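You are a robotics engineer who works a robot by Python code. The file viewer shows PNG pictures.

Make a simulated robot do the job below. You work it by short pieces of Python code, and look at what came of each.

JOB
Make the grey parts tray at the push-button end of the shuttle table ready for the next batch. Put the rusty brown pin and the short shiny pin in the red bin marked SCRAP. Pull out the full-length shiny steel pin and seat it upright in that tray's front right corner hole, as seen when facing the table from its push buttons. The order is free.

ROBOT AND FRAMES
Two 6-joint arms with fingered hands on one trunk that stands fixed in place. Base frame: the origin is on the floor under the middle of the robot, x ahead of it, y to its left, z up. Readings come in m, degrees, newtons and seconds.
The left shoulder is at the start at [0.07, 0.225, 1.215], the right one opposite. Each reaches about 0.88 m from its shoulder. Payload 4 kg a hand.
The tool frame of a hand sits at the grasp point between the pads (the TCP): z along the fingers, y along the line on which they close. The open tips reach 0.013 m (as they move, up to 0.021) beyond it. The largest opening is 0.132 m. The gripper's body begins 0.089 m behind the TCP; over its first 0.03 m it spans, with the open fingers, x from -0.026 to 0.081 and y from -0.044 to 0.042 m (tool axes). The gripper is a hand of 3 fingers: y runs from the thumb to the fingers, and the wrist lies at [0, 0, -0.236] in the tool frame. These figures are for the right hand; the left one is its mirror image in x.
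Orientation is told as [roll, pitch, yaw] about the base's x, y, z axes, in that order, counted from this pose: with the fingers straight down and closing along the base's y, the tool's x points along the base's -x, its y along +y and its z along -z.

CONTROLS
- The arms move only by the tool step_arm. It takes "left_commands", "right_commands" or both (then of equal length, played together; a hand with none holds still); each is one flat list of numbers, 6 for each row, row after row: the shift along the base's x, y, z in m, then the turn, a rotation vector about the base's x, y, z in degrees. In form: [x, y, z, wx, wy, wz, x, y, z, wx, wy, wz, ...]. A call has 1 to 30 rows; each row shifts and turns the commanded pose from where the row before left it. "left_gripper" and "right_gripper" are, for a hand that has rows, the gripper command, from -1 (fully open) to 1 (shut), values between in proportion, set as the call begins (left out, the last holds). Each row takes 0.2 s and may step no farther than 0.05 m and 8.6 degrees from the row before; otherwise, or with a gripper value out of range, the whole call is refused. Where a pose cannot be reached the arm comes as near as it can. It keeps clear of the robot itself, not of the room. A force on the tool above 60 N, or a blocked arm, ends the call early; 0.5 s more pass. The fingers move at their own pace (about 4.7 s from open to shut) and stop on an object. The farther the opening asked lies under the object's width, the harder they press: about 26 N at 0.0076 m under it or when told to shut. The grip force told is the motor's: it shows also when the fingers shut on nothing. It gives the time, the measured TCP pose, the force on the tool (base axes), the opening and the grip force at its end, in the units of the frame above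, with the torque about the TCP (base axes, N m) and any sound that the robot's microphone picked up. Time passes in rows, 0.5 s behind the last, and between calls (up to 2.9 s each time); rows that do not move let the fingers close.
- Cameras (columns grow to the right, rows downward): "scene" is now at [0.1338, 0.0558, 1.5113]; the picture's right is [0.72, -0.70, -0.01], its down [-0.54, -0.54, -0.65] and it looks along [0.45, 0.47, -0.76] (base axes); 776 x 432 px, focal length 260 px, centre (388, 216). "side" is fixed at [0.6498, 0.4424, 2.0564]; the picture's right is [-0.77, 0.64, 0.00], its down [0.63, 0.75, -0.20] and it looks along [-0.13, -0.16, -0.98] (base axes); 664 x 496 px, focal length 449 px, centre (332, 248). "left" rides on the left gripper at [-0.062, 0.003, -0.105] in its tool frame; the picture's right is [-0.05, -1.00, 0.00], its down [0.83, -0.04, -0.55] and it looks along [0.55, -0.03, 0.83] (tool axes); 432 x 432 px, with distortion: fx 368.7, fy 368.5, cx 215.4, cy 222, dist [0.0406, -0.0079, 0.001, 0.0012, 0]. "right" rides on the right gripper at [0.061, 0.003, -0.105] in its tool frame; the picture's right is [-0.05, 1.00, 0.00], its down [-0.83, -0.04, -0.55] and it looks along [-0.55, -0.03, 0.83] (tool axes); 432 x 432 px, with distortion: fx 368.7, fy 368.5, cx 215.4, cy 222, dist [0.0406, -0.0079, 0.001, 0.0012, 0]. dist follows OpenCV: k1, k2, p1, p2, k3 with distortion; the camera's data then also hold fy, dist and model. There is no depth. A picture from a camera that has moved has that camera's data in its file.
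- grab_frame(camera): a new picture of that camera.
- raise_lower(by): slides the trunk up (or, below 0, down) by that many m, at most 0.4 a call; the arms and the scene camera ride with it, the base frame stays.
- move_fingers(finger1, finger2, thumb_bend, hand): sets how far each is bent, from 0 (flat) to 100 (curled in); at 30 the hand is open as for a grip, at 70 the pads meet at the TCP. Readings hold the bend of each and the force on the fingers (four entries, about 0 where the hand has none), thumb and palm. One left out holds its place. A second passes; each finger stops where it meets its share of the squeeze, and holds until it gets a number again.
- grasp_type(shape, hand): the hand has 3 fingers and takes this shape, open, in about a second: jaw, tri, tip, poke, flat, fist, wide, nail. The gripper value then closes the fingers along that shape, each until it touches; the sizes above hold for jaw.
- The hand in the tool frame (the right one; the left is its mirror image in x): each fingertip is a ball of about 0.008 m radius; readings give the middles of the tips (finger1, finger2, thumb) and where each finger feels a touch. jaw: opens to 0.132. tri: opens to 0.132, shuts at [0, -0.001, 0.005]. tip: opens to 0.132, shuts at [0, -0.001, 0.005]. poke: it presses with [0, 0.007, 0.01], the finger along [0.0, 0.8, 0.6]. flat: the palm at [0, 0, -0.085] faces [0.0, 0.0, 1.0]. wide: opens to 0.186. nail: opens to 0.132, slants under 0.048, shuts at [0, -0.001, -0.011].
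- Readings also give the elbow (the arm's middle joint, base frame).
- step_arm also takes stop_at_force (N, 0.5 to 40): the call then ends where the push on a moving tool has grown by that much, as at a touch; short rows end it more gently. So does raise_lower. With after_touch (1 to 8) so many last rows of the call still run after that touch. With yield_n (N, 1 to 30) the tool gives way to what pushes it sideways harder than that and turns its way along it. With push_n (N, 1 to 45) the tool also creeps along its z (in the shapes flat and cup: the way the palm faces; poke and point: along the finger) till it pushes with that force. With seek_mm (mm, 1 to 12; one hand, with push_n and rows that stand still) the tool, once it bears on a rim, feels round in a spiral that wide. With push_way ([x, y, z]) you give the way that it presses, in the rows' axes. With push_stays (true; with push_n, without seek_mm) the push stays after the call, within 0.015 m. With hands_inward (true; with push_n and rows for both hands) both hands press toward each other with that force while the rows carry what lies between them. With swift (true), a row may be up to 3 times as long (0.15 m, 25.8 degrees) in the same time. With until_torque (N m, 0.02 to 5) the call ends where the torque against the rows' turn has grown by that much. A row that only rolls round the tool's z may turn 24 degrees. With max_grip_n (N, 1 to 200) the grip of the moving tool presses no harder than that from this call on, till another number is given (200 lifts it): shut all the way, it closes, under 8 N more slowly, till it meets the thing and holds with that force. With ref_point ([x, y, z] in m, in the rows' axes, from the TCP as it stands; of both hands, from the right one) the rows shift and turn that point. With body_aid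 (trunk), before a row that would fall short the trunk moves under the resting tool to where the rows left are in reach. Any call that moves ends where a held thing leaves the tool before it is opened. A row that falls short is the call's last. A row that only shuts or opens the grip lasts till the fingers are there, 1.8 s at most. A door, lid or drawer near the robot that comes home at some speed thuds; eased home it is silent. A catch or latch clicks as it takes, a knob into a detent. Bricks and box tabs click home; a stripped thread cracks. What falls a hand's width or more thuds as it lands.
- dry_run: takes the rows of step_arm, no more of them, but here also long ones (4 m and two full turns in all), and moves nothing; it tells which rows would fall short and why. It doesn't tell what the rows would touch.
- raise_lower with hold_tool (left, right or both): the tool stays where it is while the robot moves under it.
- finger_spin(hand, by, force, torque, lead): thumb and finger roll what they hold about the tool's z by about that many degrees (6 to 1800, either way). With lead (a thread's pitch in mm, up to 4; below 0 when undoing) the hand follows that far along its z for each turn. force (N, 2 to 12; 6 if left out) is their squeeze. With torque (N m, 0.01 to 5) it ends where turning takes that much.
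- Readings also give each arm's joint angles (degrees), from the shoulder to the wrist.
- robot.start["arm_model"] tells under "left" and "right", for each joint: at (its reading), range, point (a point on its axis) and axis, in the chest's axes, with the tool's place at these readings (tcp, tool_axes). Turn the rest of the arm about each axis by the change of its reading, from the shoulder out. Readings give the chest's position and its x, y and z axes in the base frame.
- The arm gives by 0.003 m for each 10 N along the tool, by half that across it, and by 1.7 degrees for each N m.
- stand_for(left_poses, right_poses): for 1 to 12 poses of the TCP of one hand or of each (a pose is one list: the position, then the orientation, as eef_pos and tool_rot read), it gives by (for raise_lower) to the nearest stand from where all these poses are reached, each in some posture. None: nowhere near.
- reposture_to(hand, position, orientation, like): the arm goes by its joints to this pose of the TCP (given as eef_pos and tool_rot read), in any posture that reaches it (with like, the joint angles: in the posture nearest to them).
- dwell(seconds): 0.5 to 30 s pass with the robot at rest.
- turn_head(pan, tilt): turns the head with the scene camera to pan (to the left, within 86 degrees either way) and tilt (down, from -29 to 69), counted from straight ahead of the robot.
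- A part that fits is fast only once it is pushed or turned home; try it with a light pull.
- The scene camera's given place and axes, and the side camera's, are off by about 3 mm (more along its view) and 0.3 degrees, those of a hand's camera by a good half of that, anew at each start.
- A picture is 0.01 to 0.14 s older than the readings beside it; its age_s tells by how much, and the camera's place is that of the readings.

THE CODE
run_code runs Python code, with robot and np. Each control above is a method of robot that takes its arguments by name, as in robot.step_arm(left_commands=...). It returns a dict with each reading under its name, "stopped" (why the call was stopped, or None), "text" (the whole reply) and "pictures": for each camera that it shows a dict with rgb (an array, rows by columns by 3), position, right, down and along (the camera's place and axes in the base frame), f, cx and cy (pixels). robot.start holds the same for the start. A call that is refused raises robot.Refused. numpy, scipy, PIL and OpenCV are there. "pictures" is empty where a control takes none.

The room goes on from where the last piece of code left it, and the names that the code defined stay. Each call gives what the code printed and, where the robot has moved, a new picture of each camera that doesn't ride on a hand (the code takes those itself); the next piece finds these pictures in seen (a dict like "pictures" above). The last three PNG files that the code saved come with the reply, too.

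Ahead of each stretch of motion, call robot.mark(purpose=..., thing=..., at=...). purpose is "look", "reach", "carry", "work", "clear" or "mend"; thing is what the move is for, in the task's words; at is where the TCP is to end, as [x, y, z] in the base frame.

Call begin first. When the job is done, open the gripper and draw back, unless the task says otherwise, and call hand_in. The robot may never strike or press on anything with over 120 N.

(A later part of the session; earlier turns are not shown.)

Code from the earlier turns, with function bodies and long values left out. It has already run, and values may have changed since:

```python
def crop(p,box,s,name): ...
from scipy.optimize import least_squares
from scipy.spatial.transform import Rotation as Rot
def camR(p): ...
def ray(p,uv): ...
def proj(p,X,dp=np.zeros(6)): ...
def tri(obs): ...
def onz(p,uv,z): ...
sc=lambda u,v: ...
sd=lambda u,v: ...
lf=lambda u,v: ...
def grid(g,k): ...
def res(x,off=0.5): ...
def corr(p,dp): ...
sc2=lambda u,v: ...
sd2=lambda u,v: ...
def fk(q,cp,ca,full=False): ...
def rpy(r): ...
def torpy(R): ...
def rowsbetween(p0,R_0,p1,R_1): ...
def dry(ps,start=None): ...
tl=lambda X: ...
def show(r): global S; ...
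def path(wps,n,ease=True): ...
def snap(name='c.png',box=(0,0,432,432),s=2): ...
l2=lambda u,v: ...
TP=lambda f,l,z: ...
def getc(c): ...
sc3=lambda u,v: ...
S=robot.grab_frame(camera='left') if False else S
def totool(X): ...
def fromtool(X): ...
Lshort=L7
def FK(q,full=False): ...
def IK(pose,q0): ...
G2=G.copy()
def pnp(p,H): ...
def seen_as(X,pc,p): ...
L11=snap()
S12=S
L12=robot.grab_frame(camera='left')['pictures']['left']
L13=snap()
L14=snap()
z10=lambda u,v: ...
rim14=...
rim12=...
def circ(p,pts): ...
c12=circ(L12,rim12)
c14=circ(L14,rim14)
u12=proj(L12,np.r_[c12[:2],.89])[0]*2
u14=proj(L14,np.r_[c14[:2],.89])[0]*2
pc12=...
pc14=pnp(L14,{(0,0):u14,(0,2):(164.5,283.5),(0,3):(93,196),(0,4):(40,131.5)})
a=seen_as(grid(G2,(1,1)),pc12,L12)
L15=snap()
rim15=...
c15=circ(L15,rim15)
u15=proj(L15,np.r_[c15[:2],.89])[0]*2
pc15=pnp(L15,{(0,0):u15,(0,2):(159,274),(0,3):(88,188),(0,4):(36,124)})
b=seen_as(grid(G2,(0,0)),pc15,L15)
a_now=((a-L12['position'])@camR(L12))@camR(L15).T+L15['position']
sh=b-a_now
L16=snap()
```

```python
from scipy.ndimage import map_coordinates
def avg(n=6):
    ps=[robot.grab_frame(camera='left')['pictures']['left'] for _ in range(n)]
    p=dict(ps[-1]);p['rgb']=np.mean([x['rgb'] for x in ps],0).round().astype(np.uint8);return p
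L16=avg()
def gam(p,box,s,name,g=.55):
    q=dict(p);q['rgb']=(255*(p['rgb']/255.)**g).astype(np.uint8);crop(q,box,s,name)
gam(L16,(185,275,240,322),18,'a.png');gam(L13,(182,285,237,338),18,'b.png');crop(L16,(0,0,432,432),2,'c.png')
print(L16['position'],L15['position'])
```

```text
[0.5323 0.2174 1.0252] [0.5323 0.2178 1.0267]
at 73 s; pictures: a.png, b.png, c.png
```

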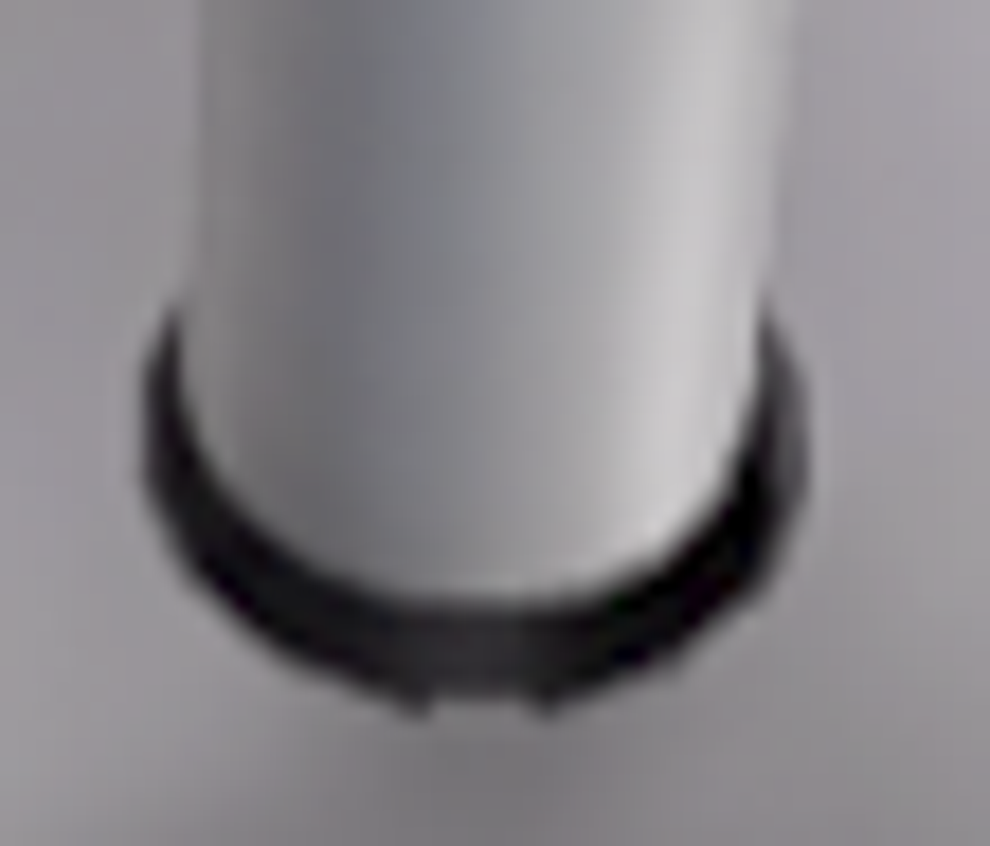

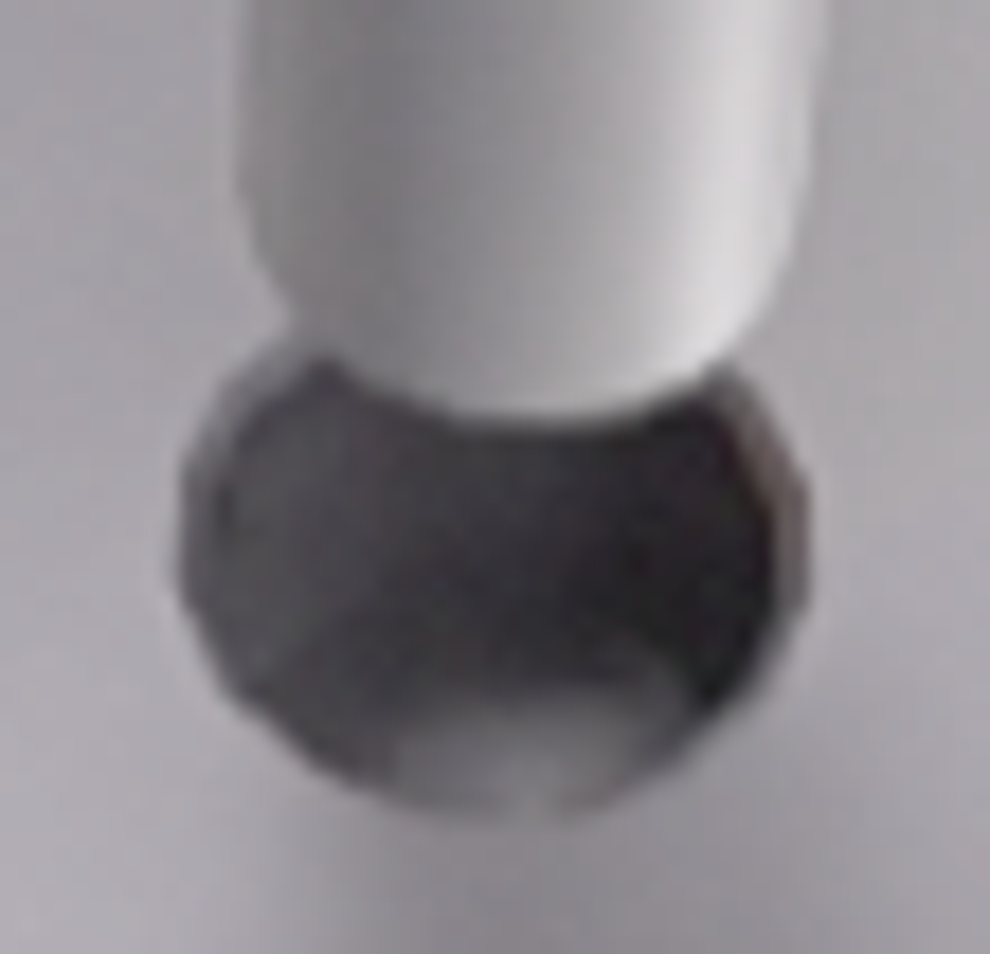

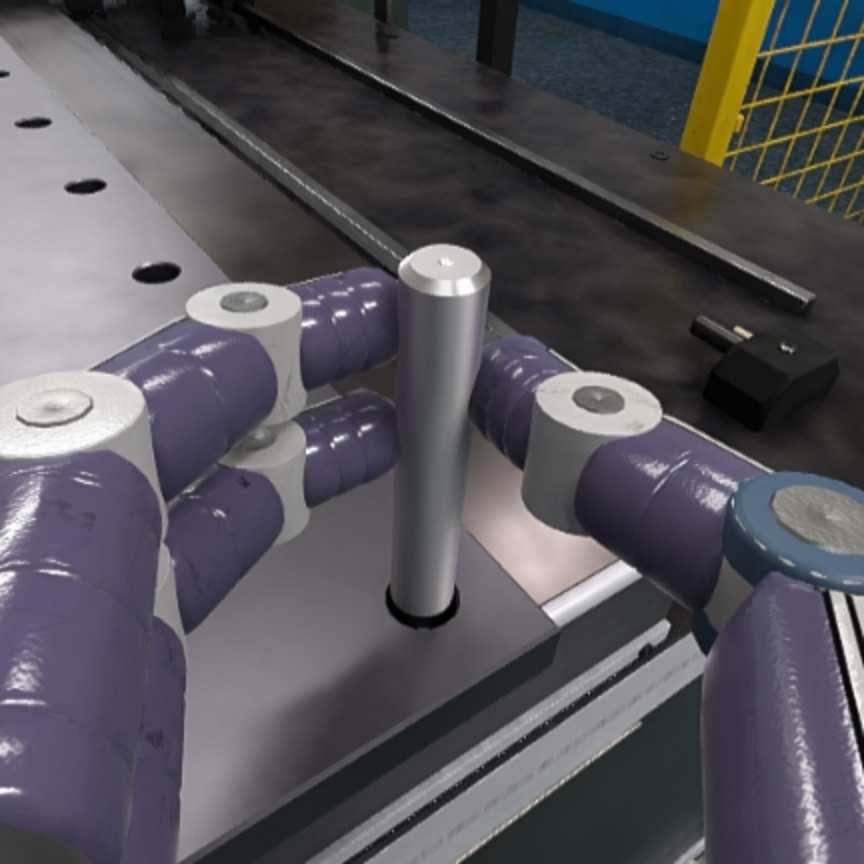

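```python
show(robot.step_arm(left_commands=[-.001,-.0003,0,0,0,0]+[0,0,-.001,0,0,0]*3+[0,0,-.002,0,0,0]*4+[0,0,-.001,0,0,0]*6,stop_at_force=4))
L17=avg();crop(L17,(0,0,432,432),2,'c.png');gam(L17,(175,245,255,325),10,'a.png')
```

```text
stopped stopped in row 14 (left hand): the force on the tool changed by as much as was asked; the commanded pose now lies on the row's line, as far along as the tool got
time: 76.7
left_eef_pos: [0.6257, 0.2314, 0.937]
left_tool_rot: [0.3, -82.3, 9.5]
left_wrist_force: [-0.2, 1.0, -1.1]
left_torque: [0.0, 0.0, -0.02]
left_finger_gap: 0.0082
left_grip_force: 15.4
left_shape: jaw
left_bend: [68.0, 68.0, 67.0]
left_finger forces: [7.2, 7.2, 0.0, 0.0, 14.7, 0.0]
left_fingertips: [[-0.0115, 0.012, 0.0048], [0.0113, 0.012, 0.005], [0.0002, -0.0132, 0.004]]
left_touch: [[-0.0108, 0.0062, 0.0038], [0.0109, 0.0069, 0.0059], [0.0, -0.0072, 0.0039]]
left_joint angles: [109.7, -9.4, 0.0, 115.9, 18.1, 88.5, 95.2]
left_elbow: [0.3802, 0.1704, 1.2939]
left joints allow a turn about the tool's z of: [260.0, -70.0]
trunk travel left (down, up): [-0.748, 0.092]
chest position: [0.0238, -0.0001, 1.2144]
stopped in row 14 (left hand): the force on the tool changed by as much as was asked; the commanded pose now lies on the row's line, as far along as the tool got
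at 77 s; pictures: scene, side, c.png, a.png
```

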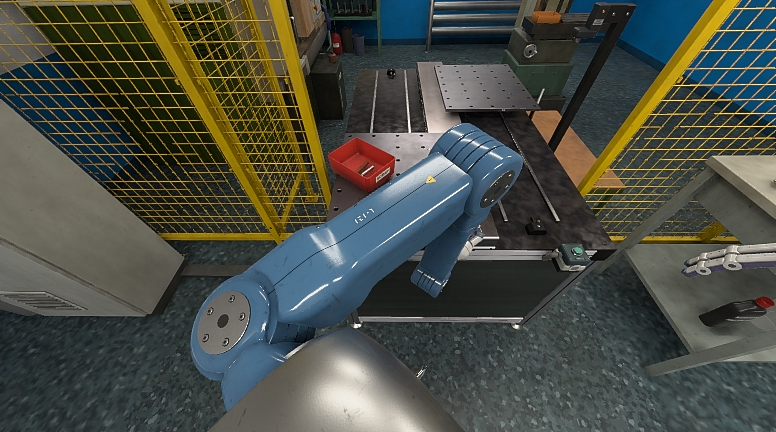

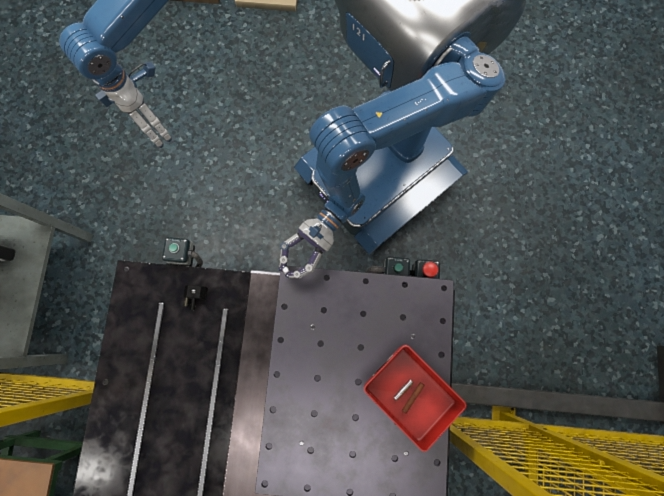

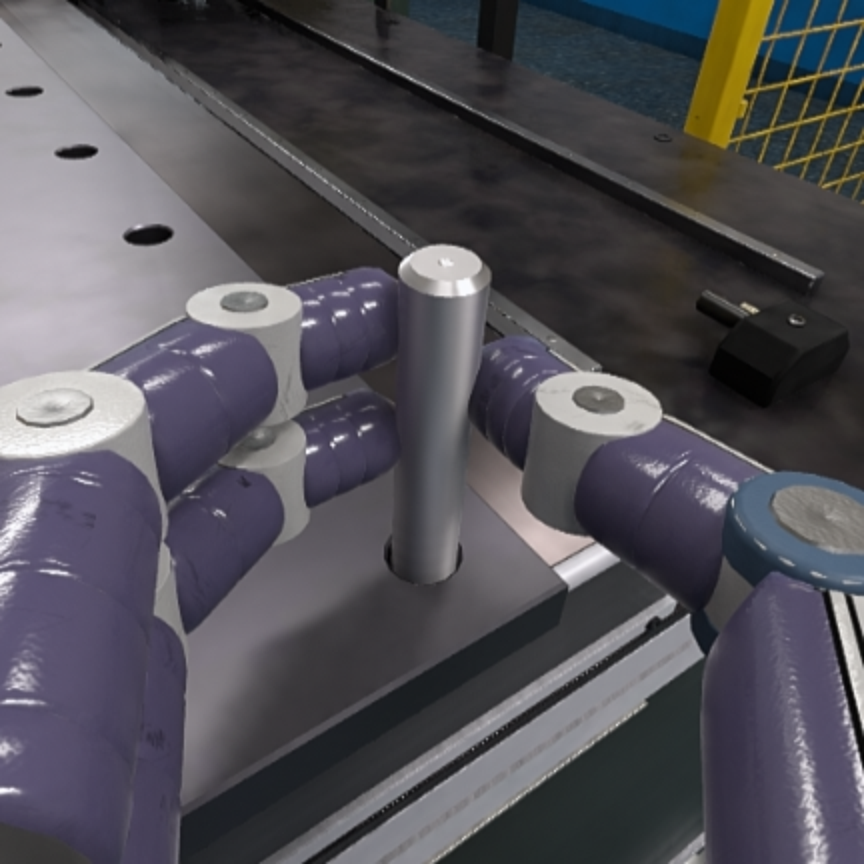

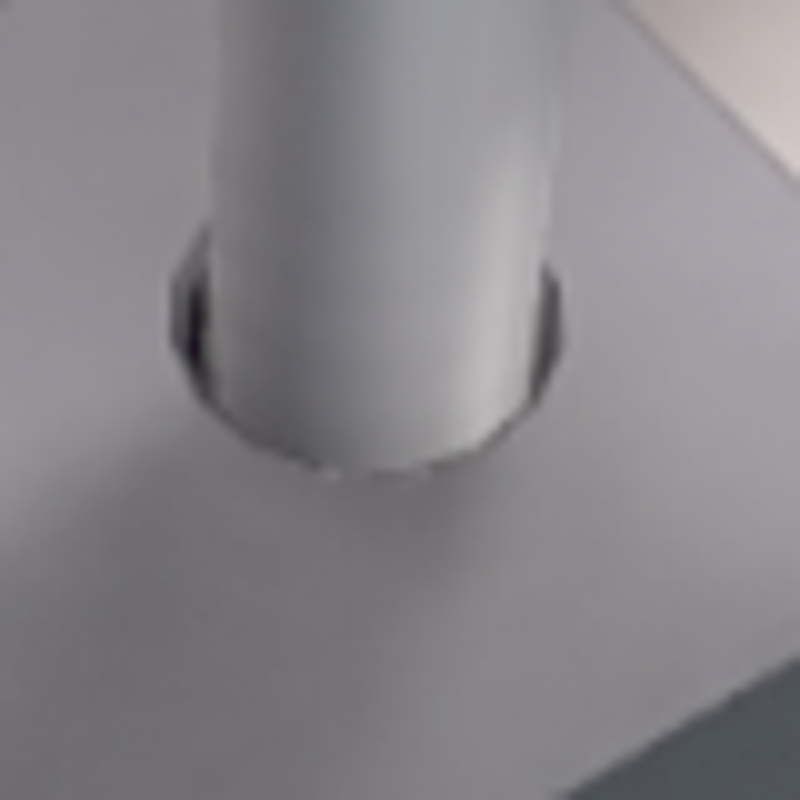

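```python
robot.mark(purpose='work',thing='full-length shiny steel pin',at=[.6257,.2314,.936])
show(robot.step_arm(left_commands=[0.]*6*5,push_n=2,push_way=[0,0,-1]))
if abs(S['left_eef_pos'][2]-.9355)<.003:
    robot.mark(purpose='clear',thing='full-length shiny steel pin',at=[.53,.215,1.0])
    show(robot.step_arm(left_commands=[0.]*6,left_gripper=1-2*.04/.132))
L18=avg();crop(L18,(0,0,432,432),2,'c.png')
```

```text
stopped None
time: 77.9
left_eef_pos: [0.6254, 0.2307, 0.9365]
left_tool_rot: [0.3, -82.4, 9.5]
left_wrist_force: [0.8, -0.1, 1.9]
left_mean force: [0.46, 0.05, 0.52]
left_torque: [0.01, 0.01, 0.0]
left_finger_gap: 0.0081
left_grip_force: 14.9
left_shape: jaw
left_bend: [68.0, 68.0, 67.0]
left_finger forces: [7.3, 7.1, 0.1, 0.0, 14.8, 0.0]
left_fingertips: [[-0.0115, 0.012, 0.0048], [0.0113, 0.012, 0.005], [0.0002, -0.0132, 0.004]]
left_touch: [[-0.0109, 0.0063, 0.0033], [0.0124, 0.0074, 0.0049], [0.0007, -0.0067, 0.0035]]
left_joint angles: [109.4, -9.3, 0.0, 115.8, 18.1, 88.7, 95.2]
left_elbow: [0.3777, 0.1747, 1.294]
left joints allow a turn about the tool's z of: [260.0, -70.0]
trunk travel left (down, up): [-0.748, 0.092]
chest position: [0.0231, -0.0005, 1.2146]
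stopped None
time: 79.1
left_eef_pos: [0.6264, 0.2313, 0.934]
left_tool_rot: [0.3, -82.3, 9.5]
left_wrist_force: [0.2, -0.7, 0.0]
left_mean force: [0.35, -0.09, 0.69]
left_torque: [0.01, -0.02, 0.0]
left_finger_gap: 0.0398
left_grip_force: 0.1
left_shape: jaw
left_bend: [58.0, 58.0, 58.0]
left_finger forces: [0.0, 0.0, 0.0, 0.0, 0.0, 0.0]
left_fingertips: [[-0.0123, 0.0279, 0.0045], [0.0117, 0.0284, 0.0051], [0.0006, -0.0287, 0.0047]]
left_joint angles: [109.4, -9.3, 0.0, 115.8, 18.1, 88.7, 95.2]
left_elbow: [0.3804, 0.1689, 1.2942]
left joints allow a turn about the tool's z of: [260.0, -70.0]
trunk travel left (down, up): [-0.748, 0.092]
chest position: [0.0233, -0.0003, 1.2145]
at 79 s; pictures: scene, side, c.png
```

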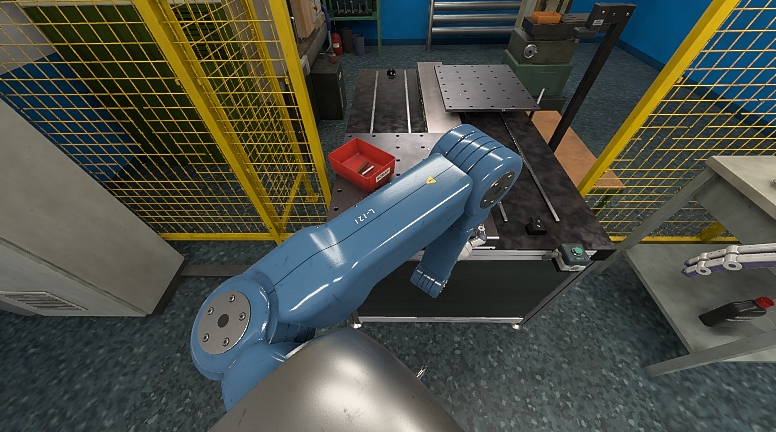

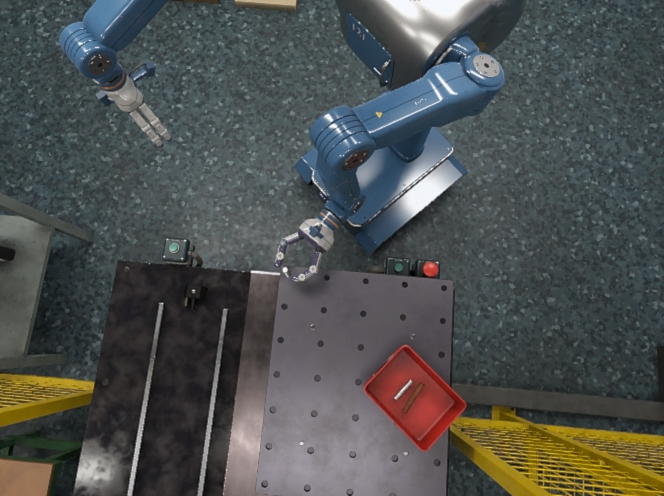

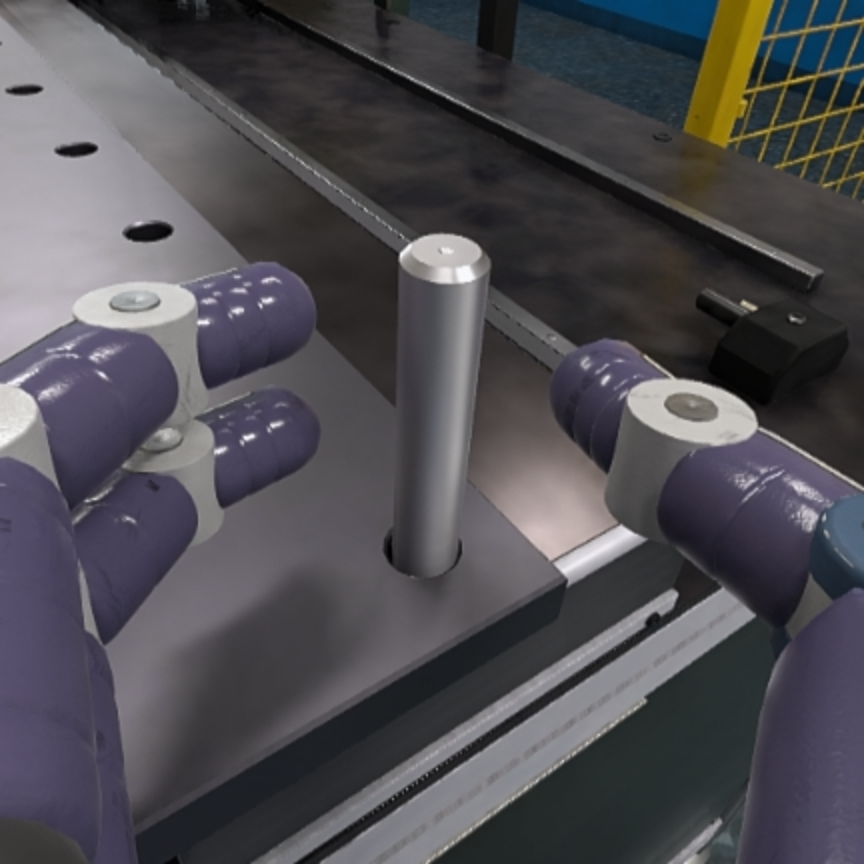

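```python
E=[.555,.25,1.05,0,-60,5]
robot.mark(purpose='clear',thing='full-length shiny steel pin',at=E[:3])
rows=path([[.588,.2247,.96,.3,-80,9.5],E],14)
d=robot.dry_run(left_commands=rows);print(d['text'],IK(np.array(E),S['left_joint angles']))
if 'every row is in reach' in d['text']:
    show(robot.step_arm(left_commands=rows,left_gripper=-1))
L19=snap()
crop(robot.grab_frame(camera='side')['pictures']['side'],(250,240,480,470),4,'b.png')
crop(robot.grab_frame(camera='scene')['pictures']['scene'],(320,120,520,280),5,'a.png')
```

```text
every row is in reach
left fingertips at the last pose, as now bent (base frame): [[0.561, 0.278, 1.058], [0.549, 0.277, 1.038], [0.559, 0.221, 1.048]] (array([151.54636342,   4.06686124,   0.        , 142.55736024,
         5.50471777,  52.44316523,  85.0640979 ]), np.float64(2.5024989004126075e-26))
stopped None
time: 82.5
left_eef_pos: [0.5546, 0.2484, 1.0507]
left_tool_rot: [0.2, -60.0, 5.1]
left_wrist_force: [-0.6, 0.5, 0.1]
left_torque: [0.01, -0.01, 0.01]
left_finger_gap: 0.131
left_grip_force: 0.1
left_shape: jaw
left_bend: [30.0, 30.0, 30.0]
left_finger forces: [0.0, 0.0, 0.0, 0.0, 0.0, 0.0]
left_fingertips: [[-0.012, 0.0741, 0.0054], [0.0124, 0.0742, 0.005], [-0.0003, -0.075, 0.0036]]
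left_joint angles: [151.8, 3.0, 0.0, 142.8, 5.9, 52.4, 85.9]
left_elbow: [0.2475, 0.2424, 1.4867]
left joints allow a turn about the tool's z of: [250.0, -80.0]
trunk travel left (down, up): [-0.748, 0.092]
chest position: [0.0232, 0.0001, 1.2145]
at 82 s; pictures: scene, side, c.png, b.png, a.png
```

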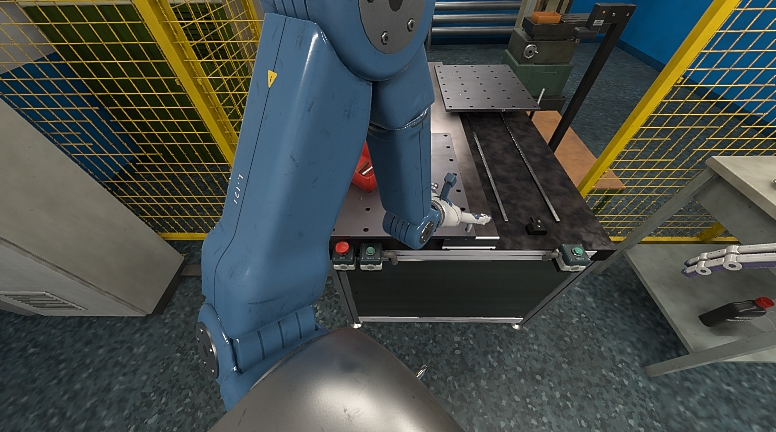

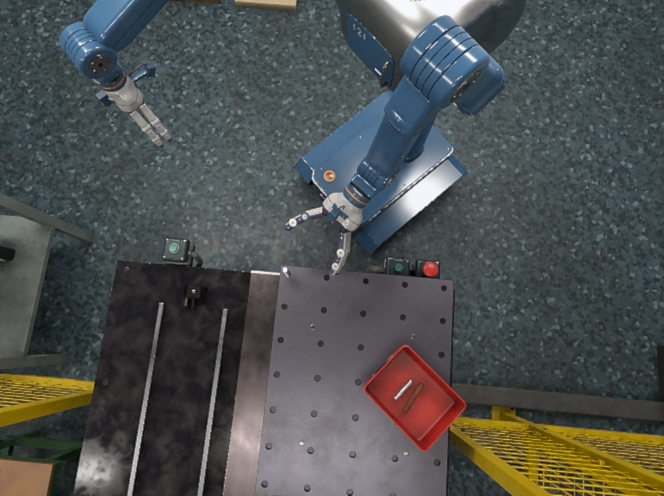

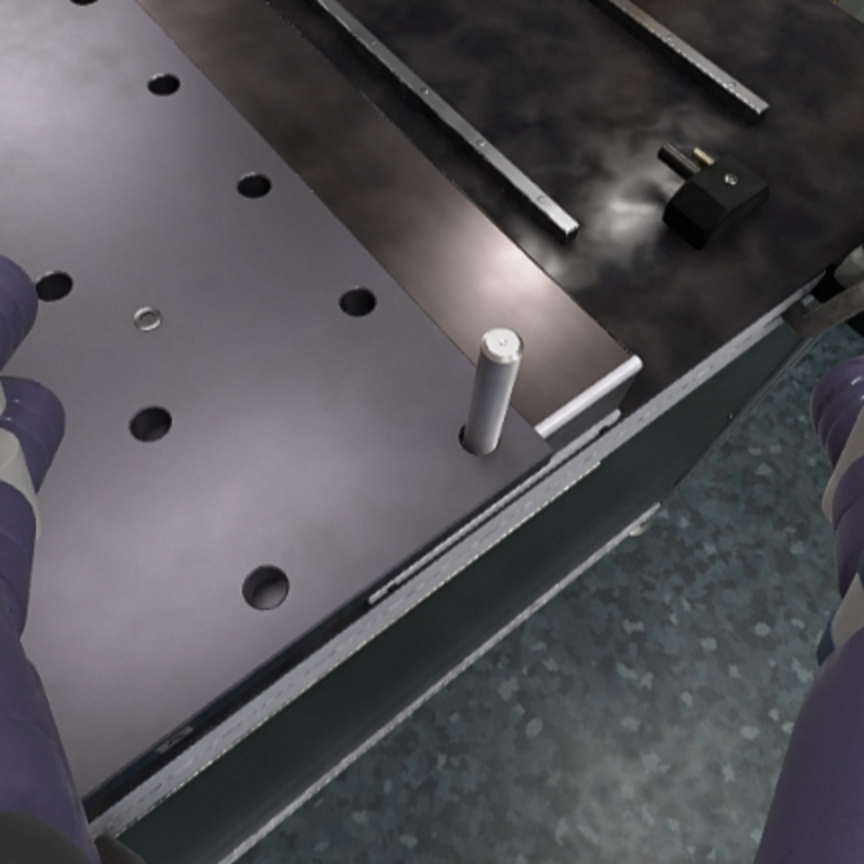

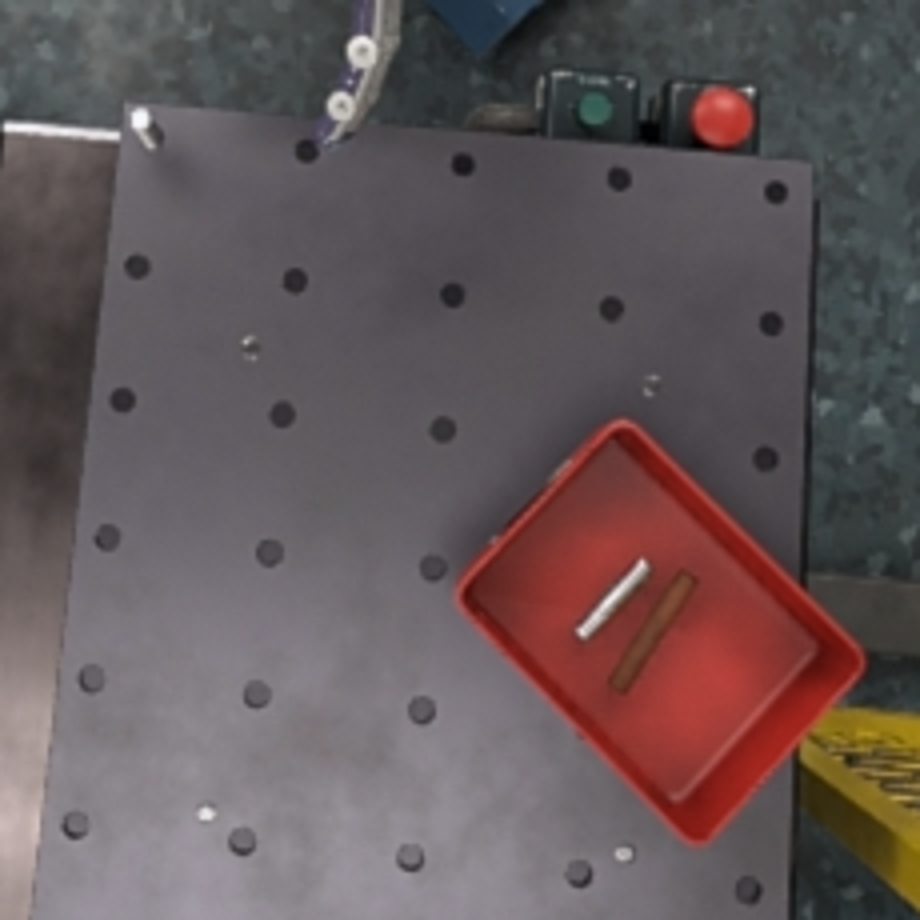

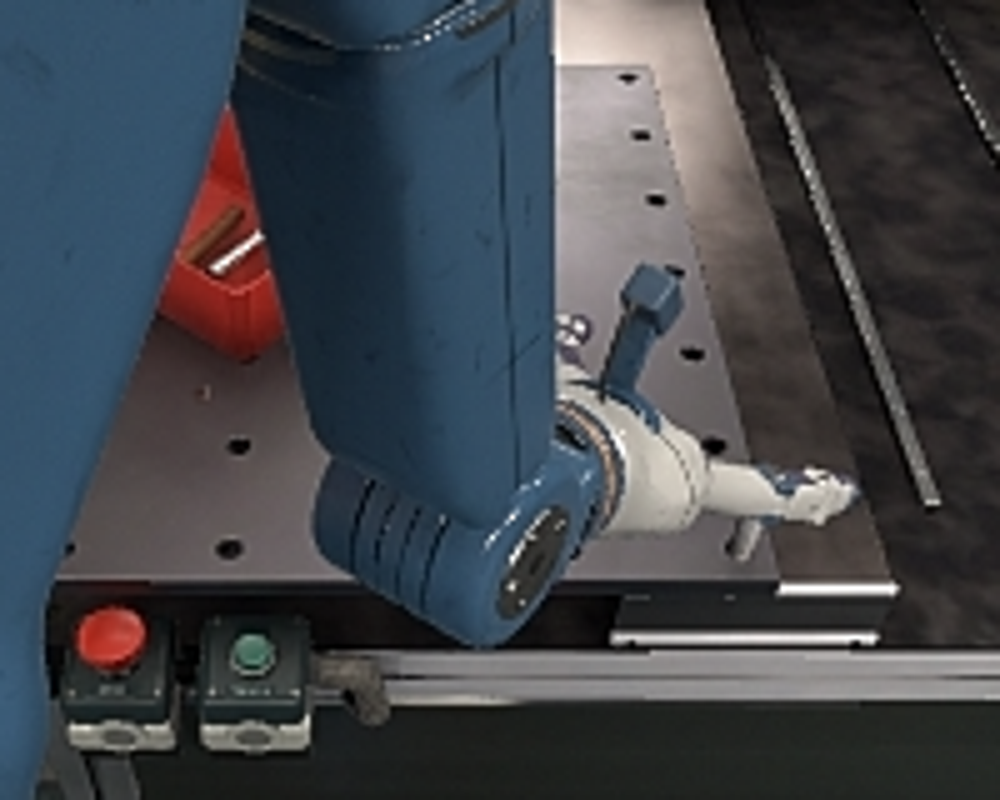

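```python
pc19=pnp(L19,{(1,0):(265.5,587),(1,1):(150.5,423),(0,1):(357.5,301),(0,2):(254,185),(0,3):(163,84),(1,2):(54,285.5)})
pc18=pnp(L18,{(0,0):(423,547),(0,2):(148,230.5),(0,3):(76,149),(0,4):(24,89.5)})
X,e=tri([(pc19,l2(502,342)),(pc18,l2(445.5,250.5))]);print('now',(X-grid(G2,(0,0))).round(4),e)
pc11=pnp(L11,{(1,1):(437,554),(0,1):(741.5,400.5),(0,2):(538,268.5),(0,3):(403,180),(0,4):(306,116),(1,3):(157,233),(1,4):(84,150)})
pcs=pnp(Lshort,{(1,2):(698.5,284),(2,2):(194,248),(2,0):(251,755),(1,0):(561,768),(1,1):(613,584)})
X,e=tri([(pc11,l2(463.5,257)),(pcs,l2(686,846))]);print('before',(X-grid(G2,(1,1))).round(4),e)
```

```text
pnp [-1.7  0.6  0. ] [ 0.22  0.27 -0.  ] 0.36
pnp [-3.3  1.4  0.1] [0.16 0.11 0.06] 0.17
now [ 0.0007 -0.0007  0.0681] [array([-0.3,  0.1]), array([ 0.6, -0.1])]
pnp [-2.1  1.2  1. ] [-0.03 -0.01 -0.02] 0.13
pnp [0.9 1.5 1.8] [-0.1   0.3   0.02] 0.49
before [0.0001 0.0001 0.069 ] [array([-0.3,  0.3]), array([0.3, 0.3])]
at 82 s; pictures: none, as the robot has not moved
```

Request:
hand_in()

```text
Handed in.
```

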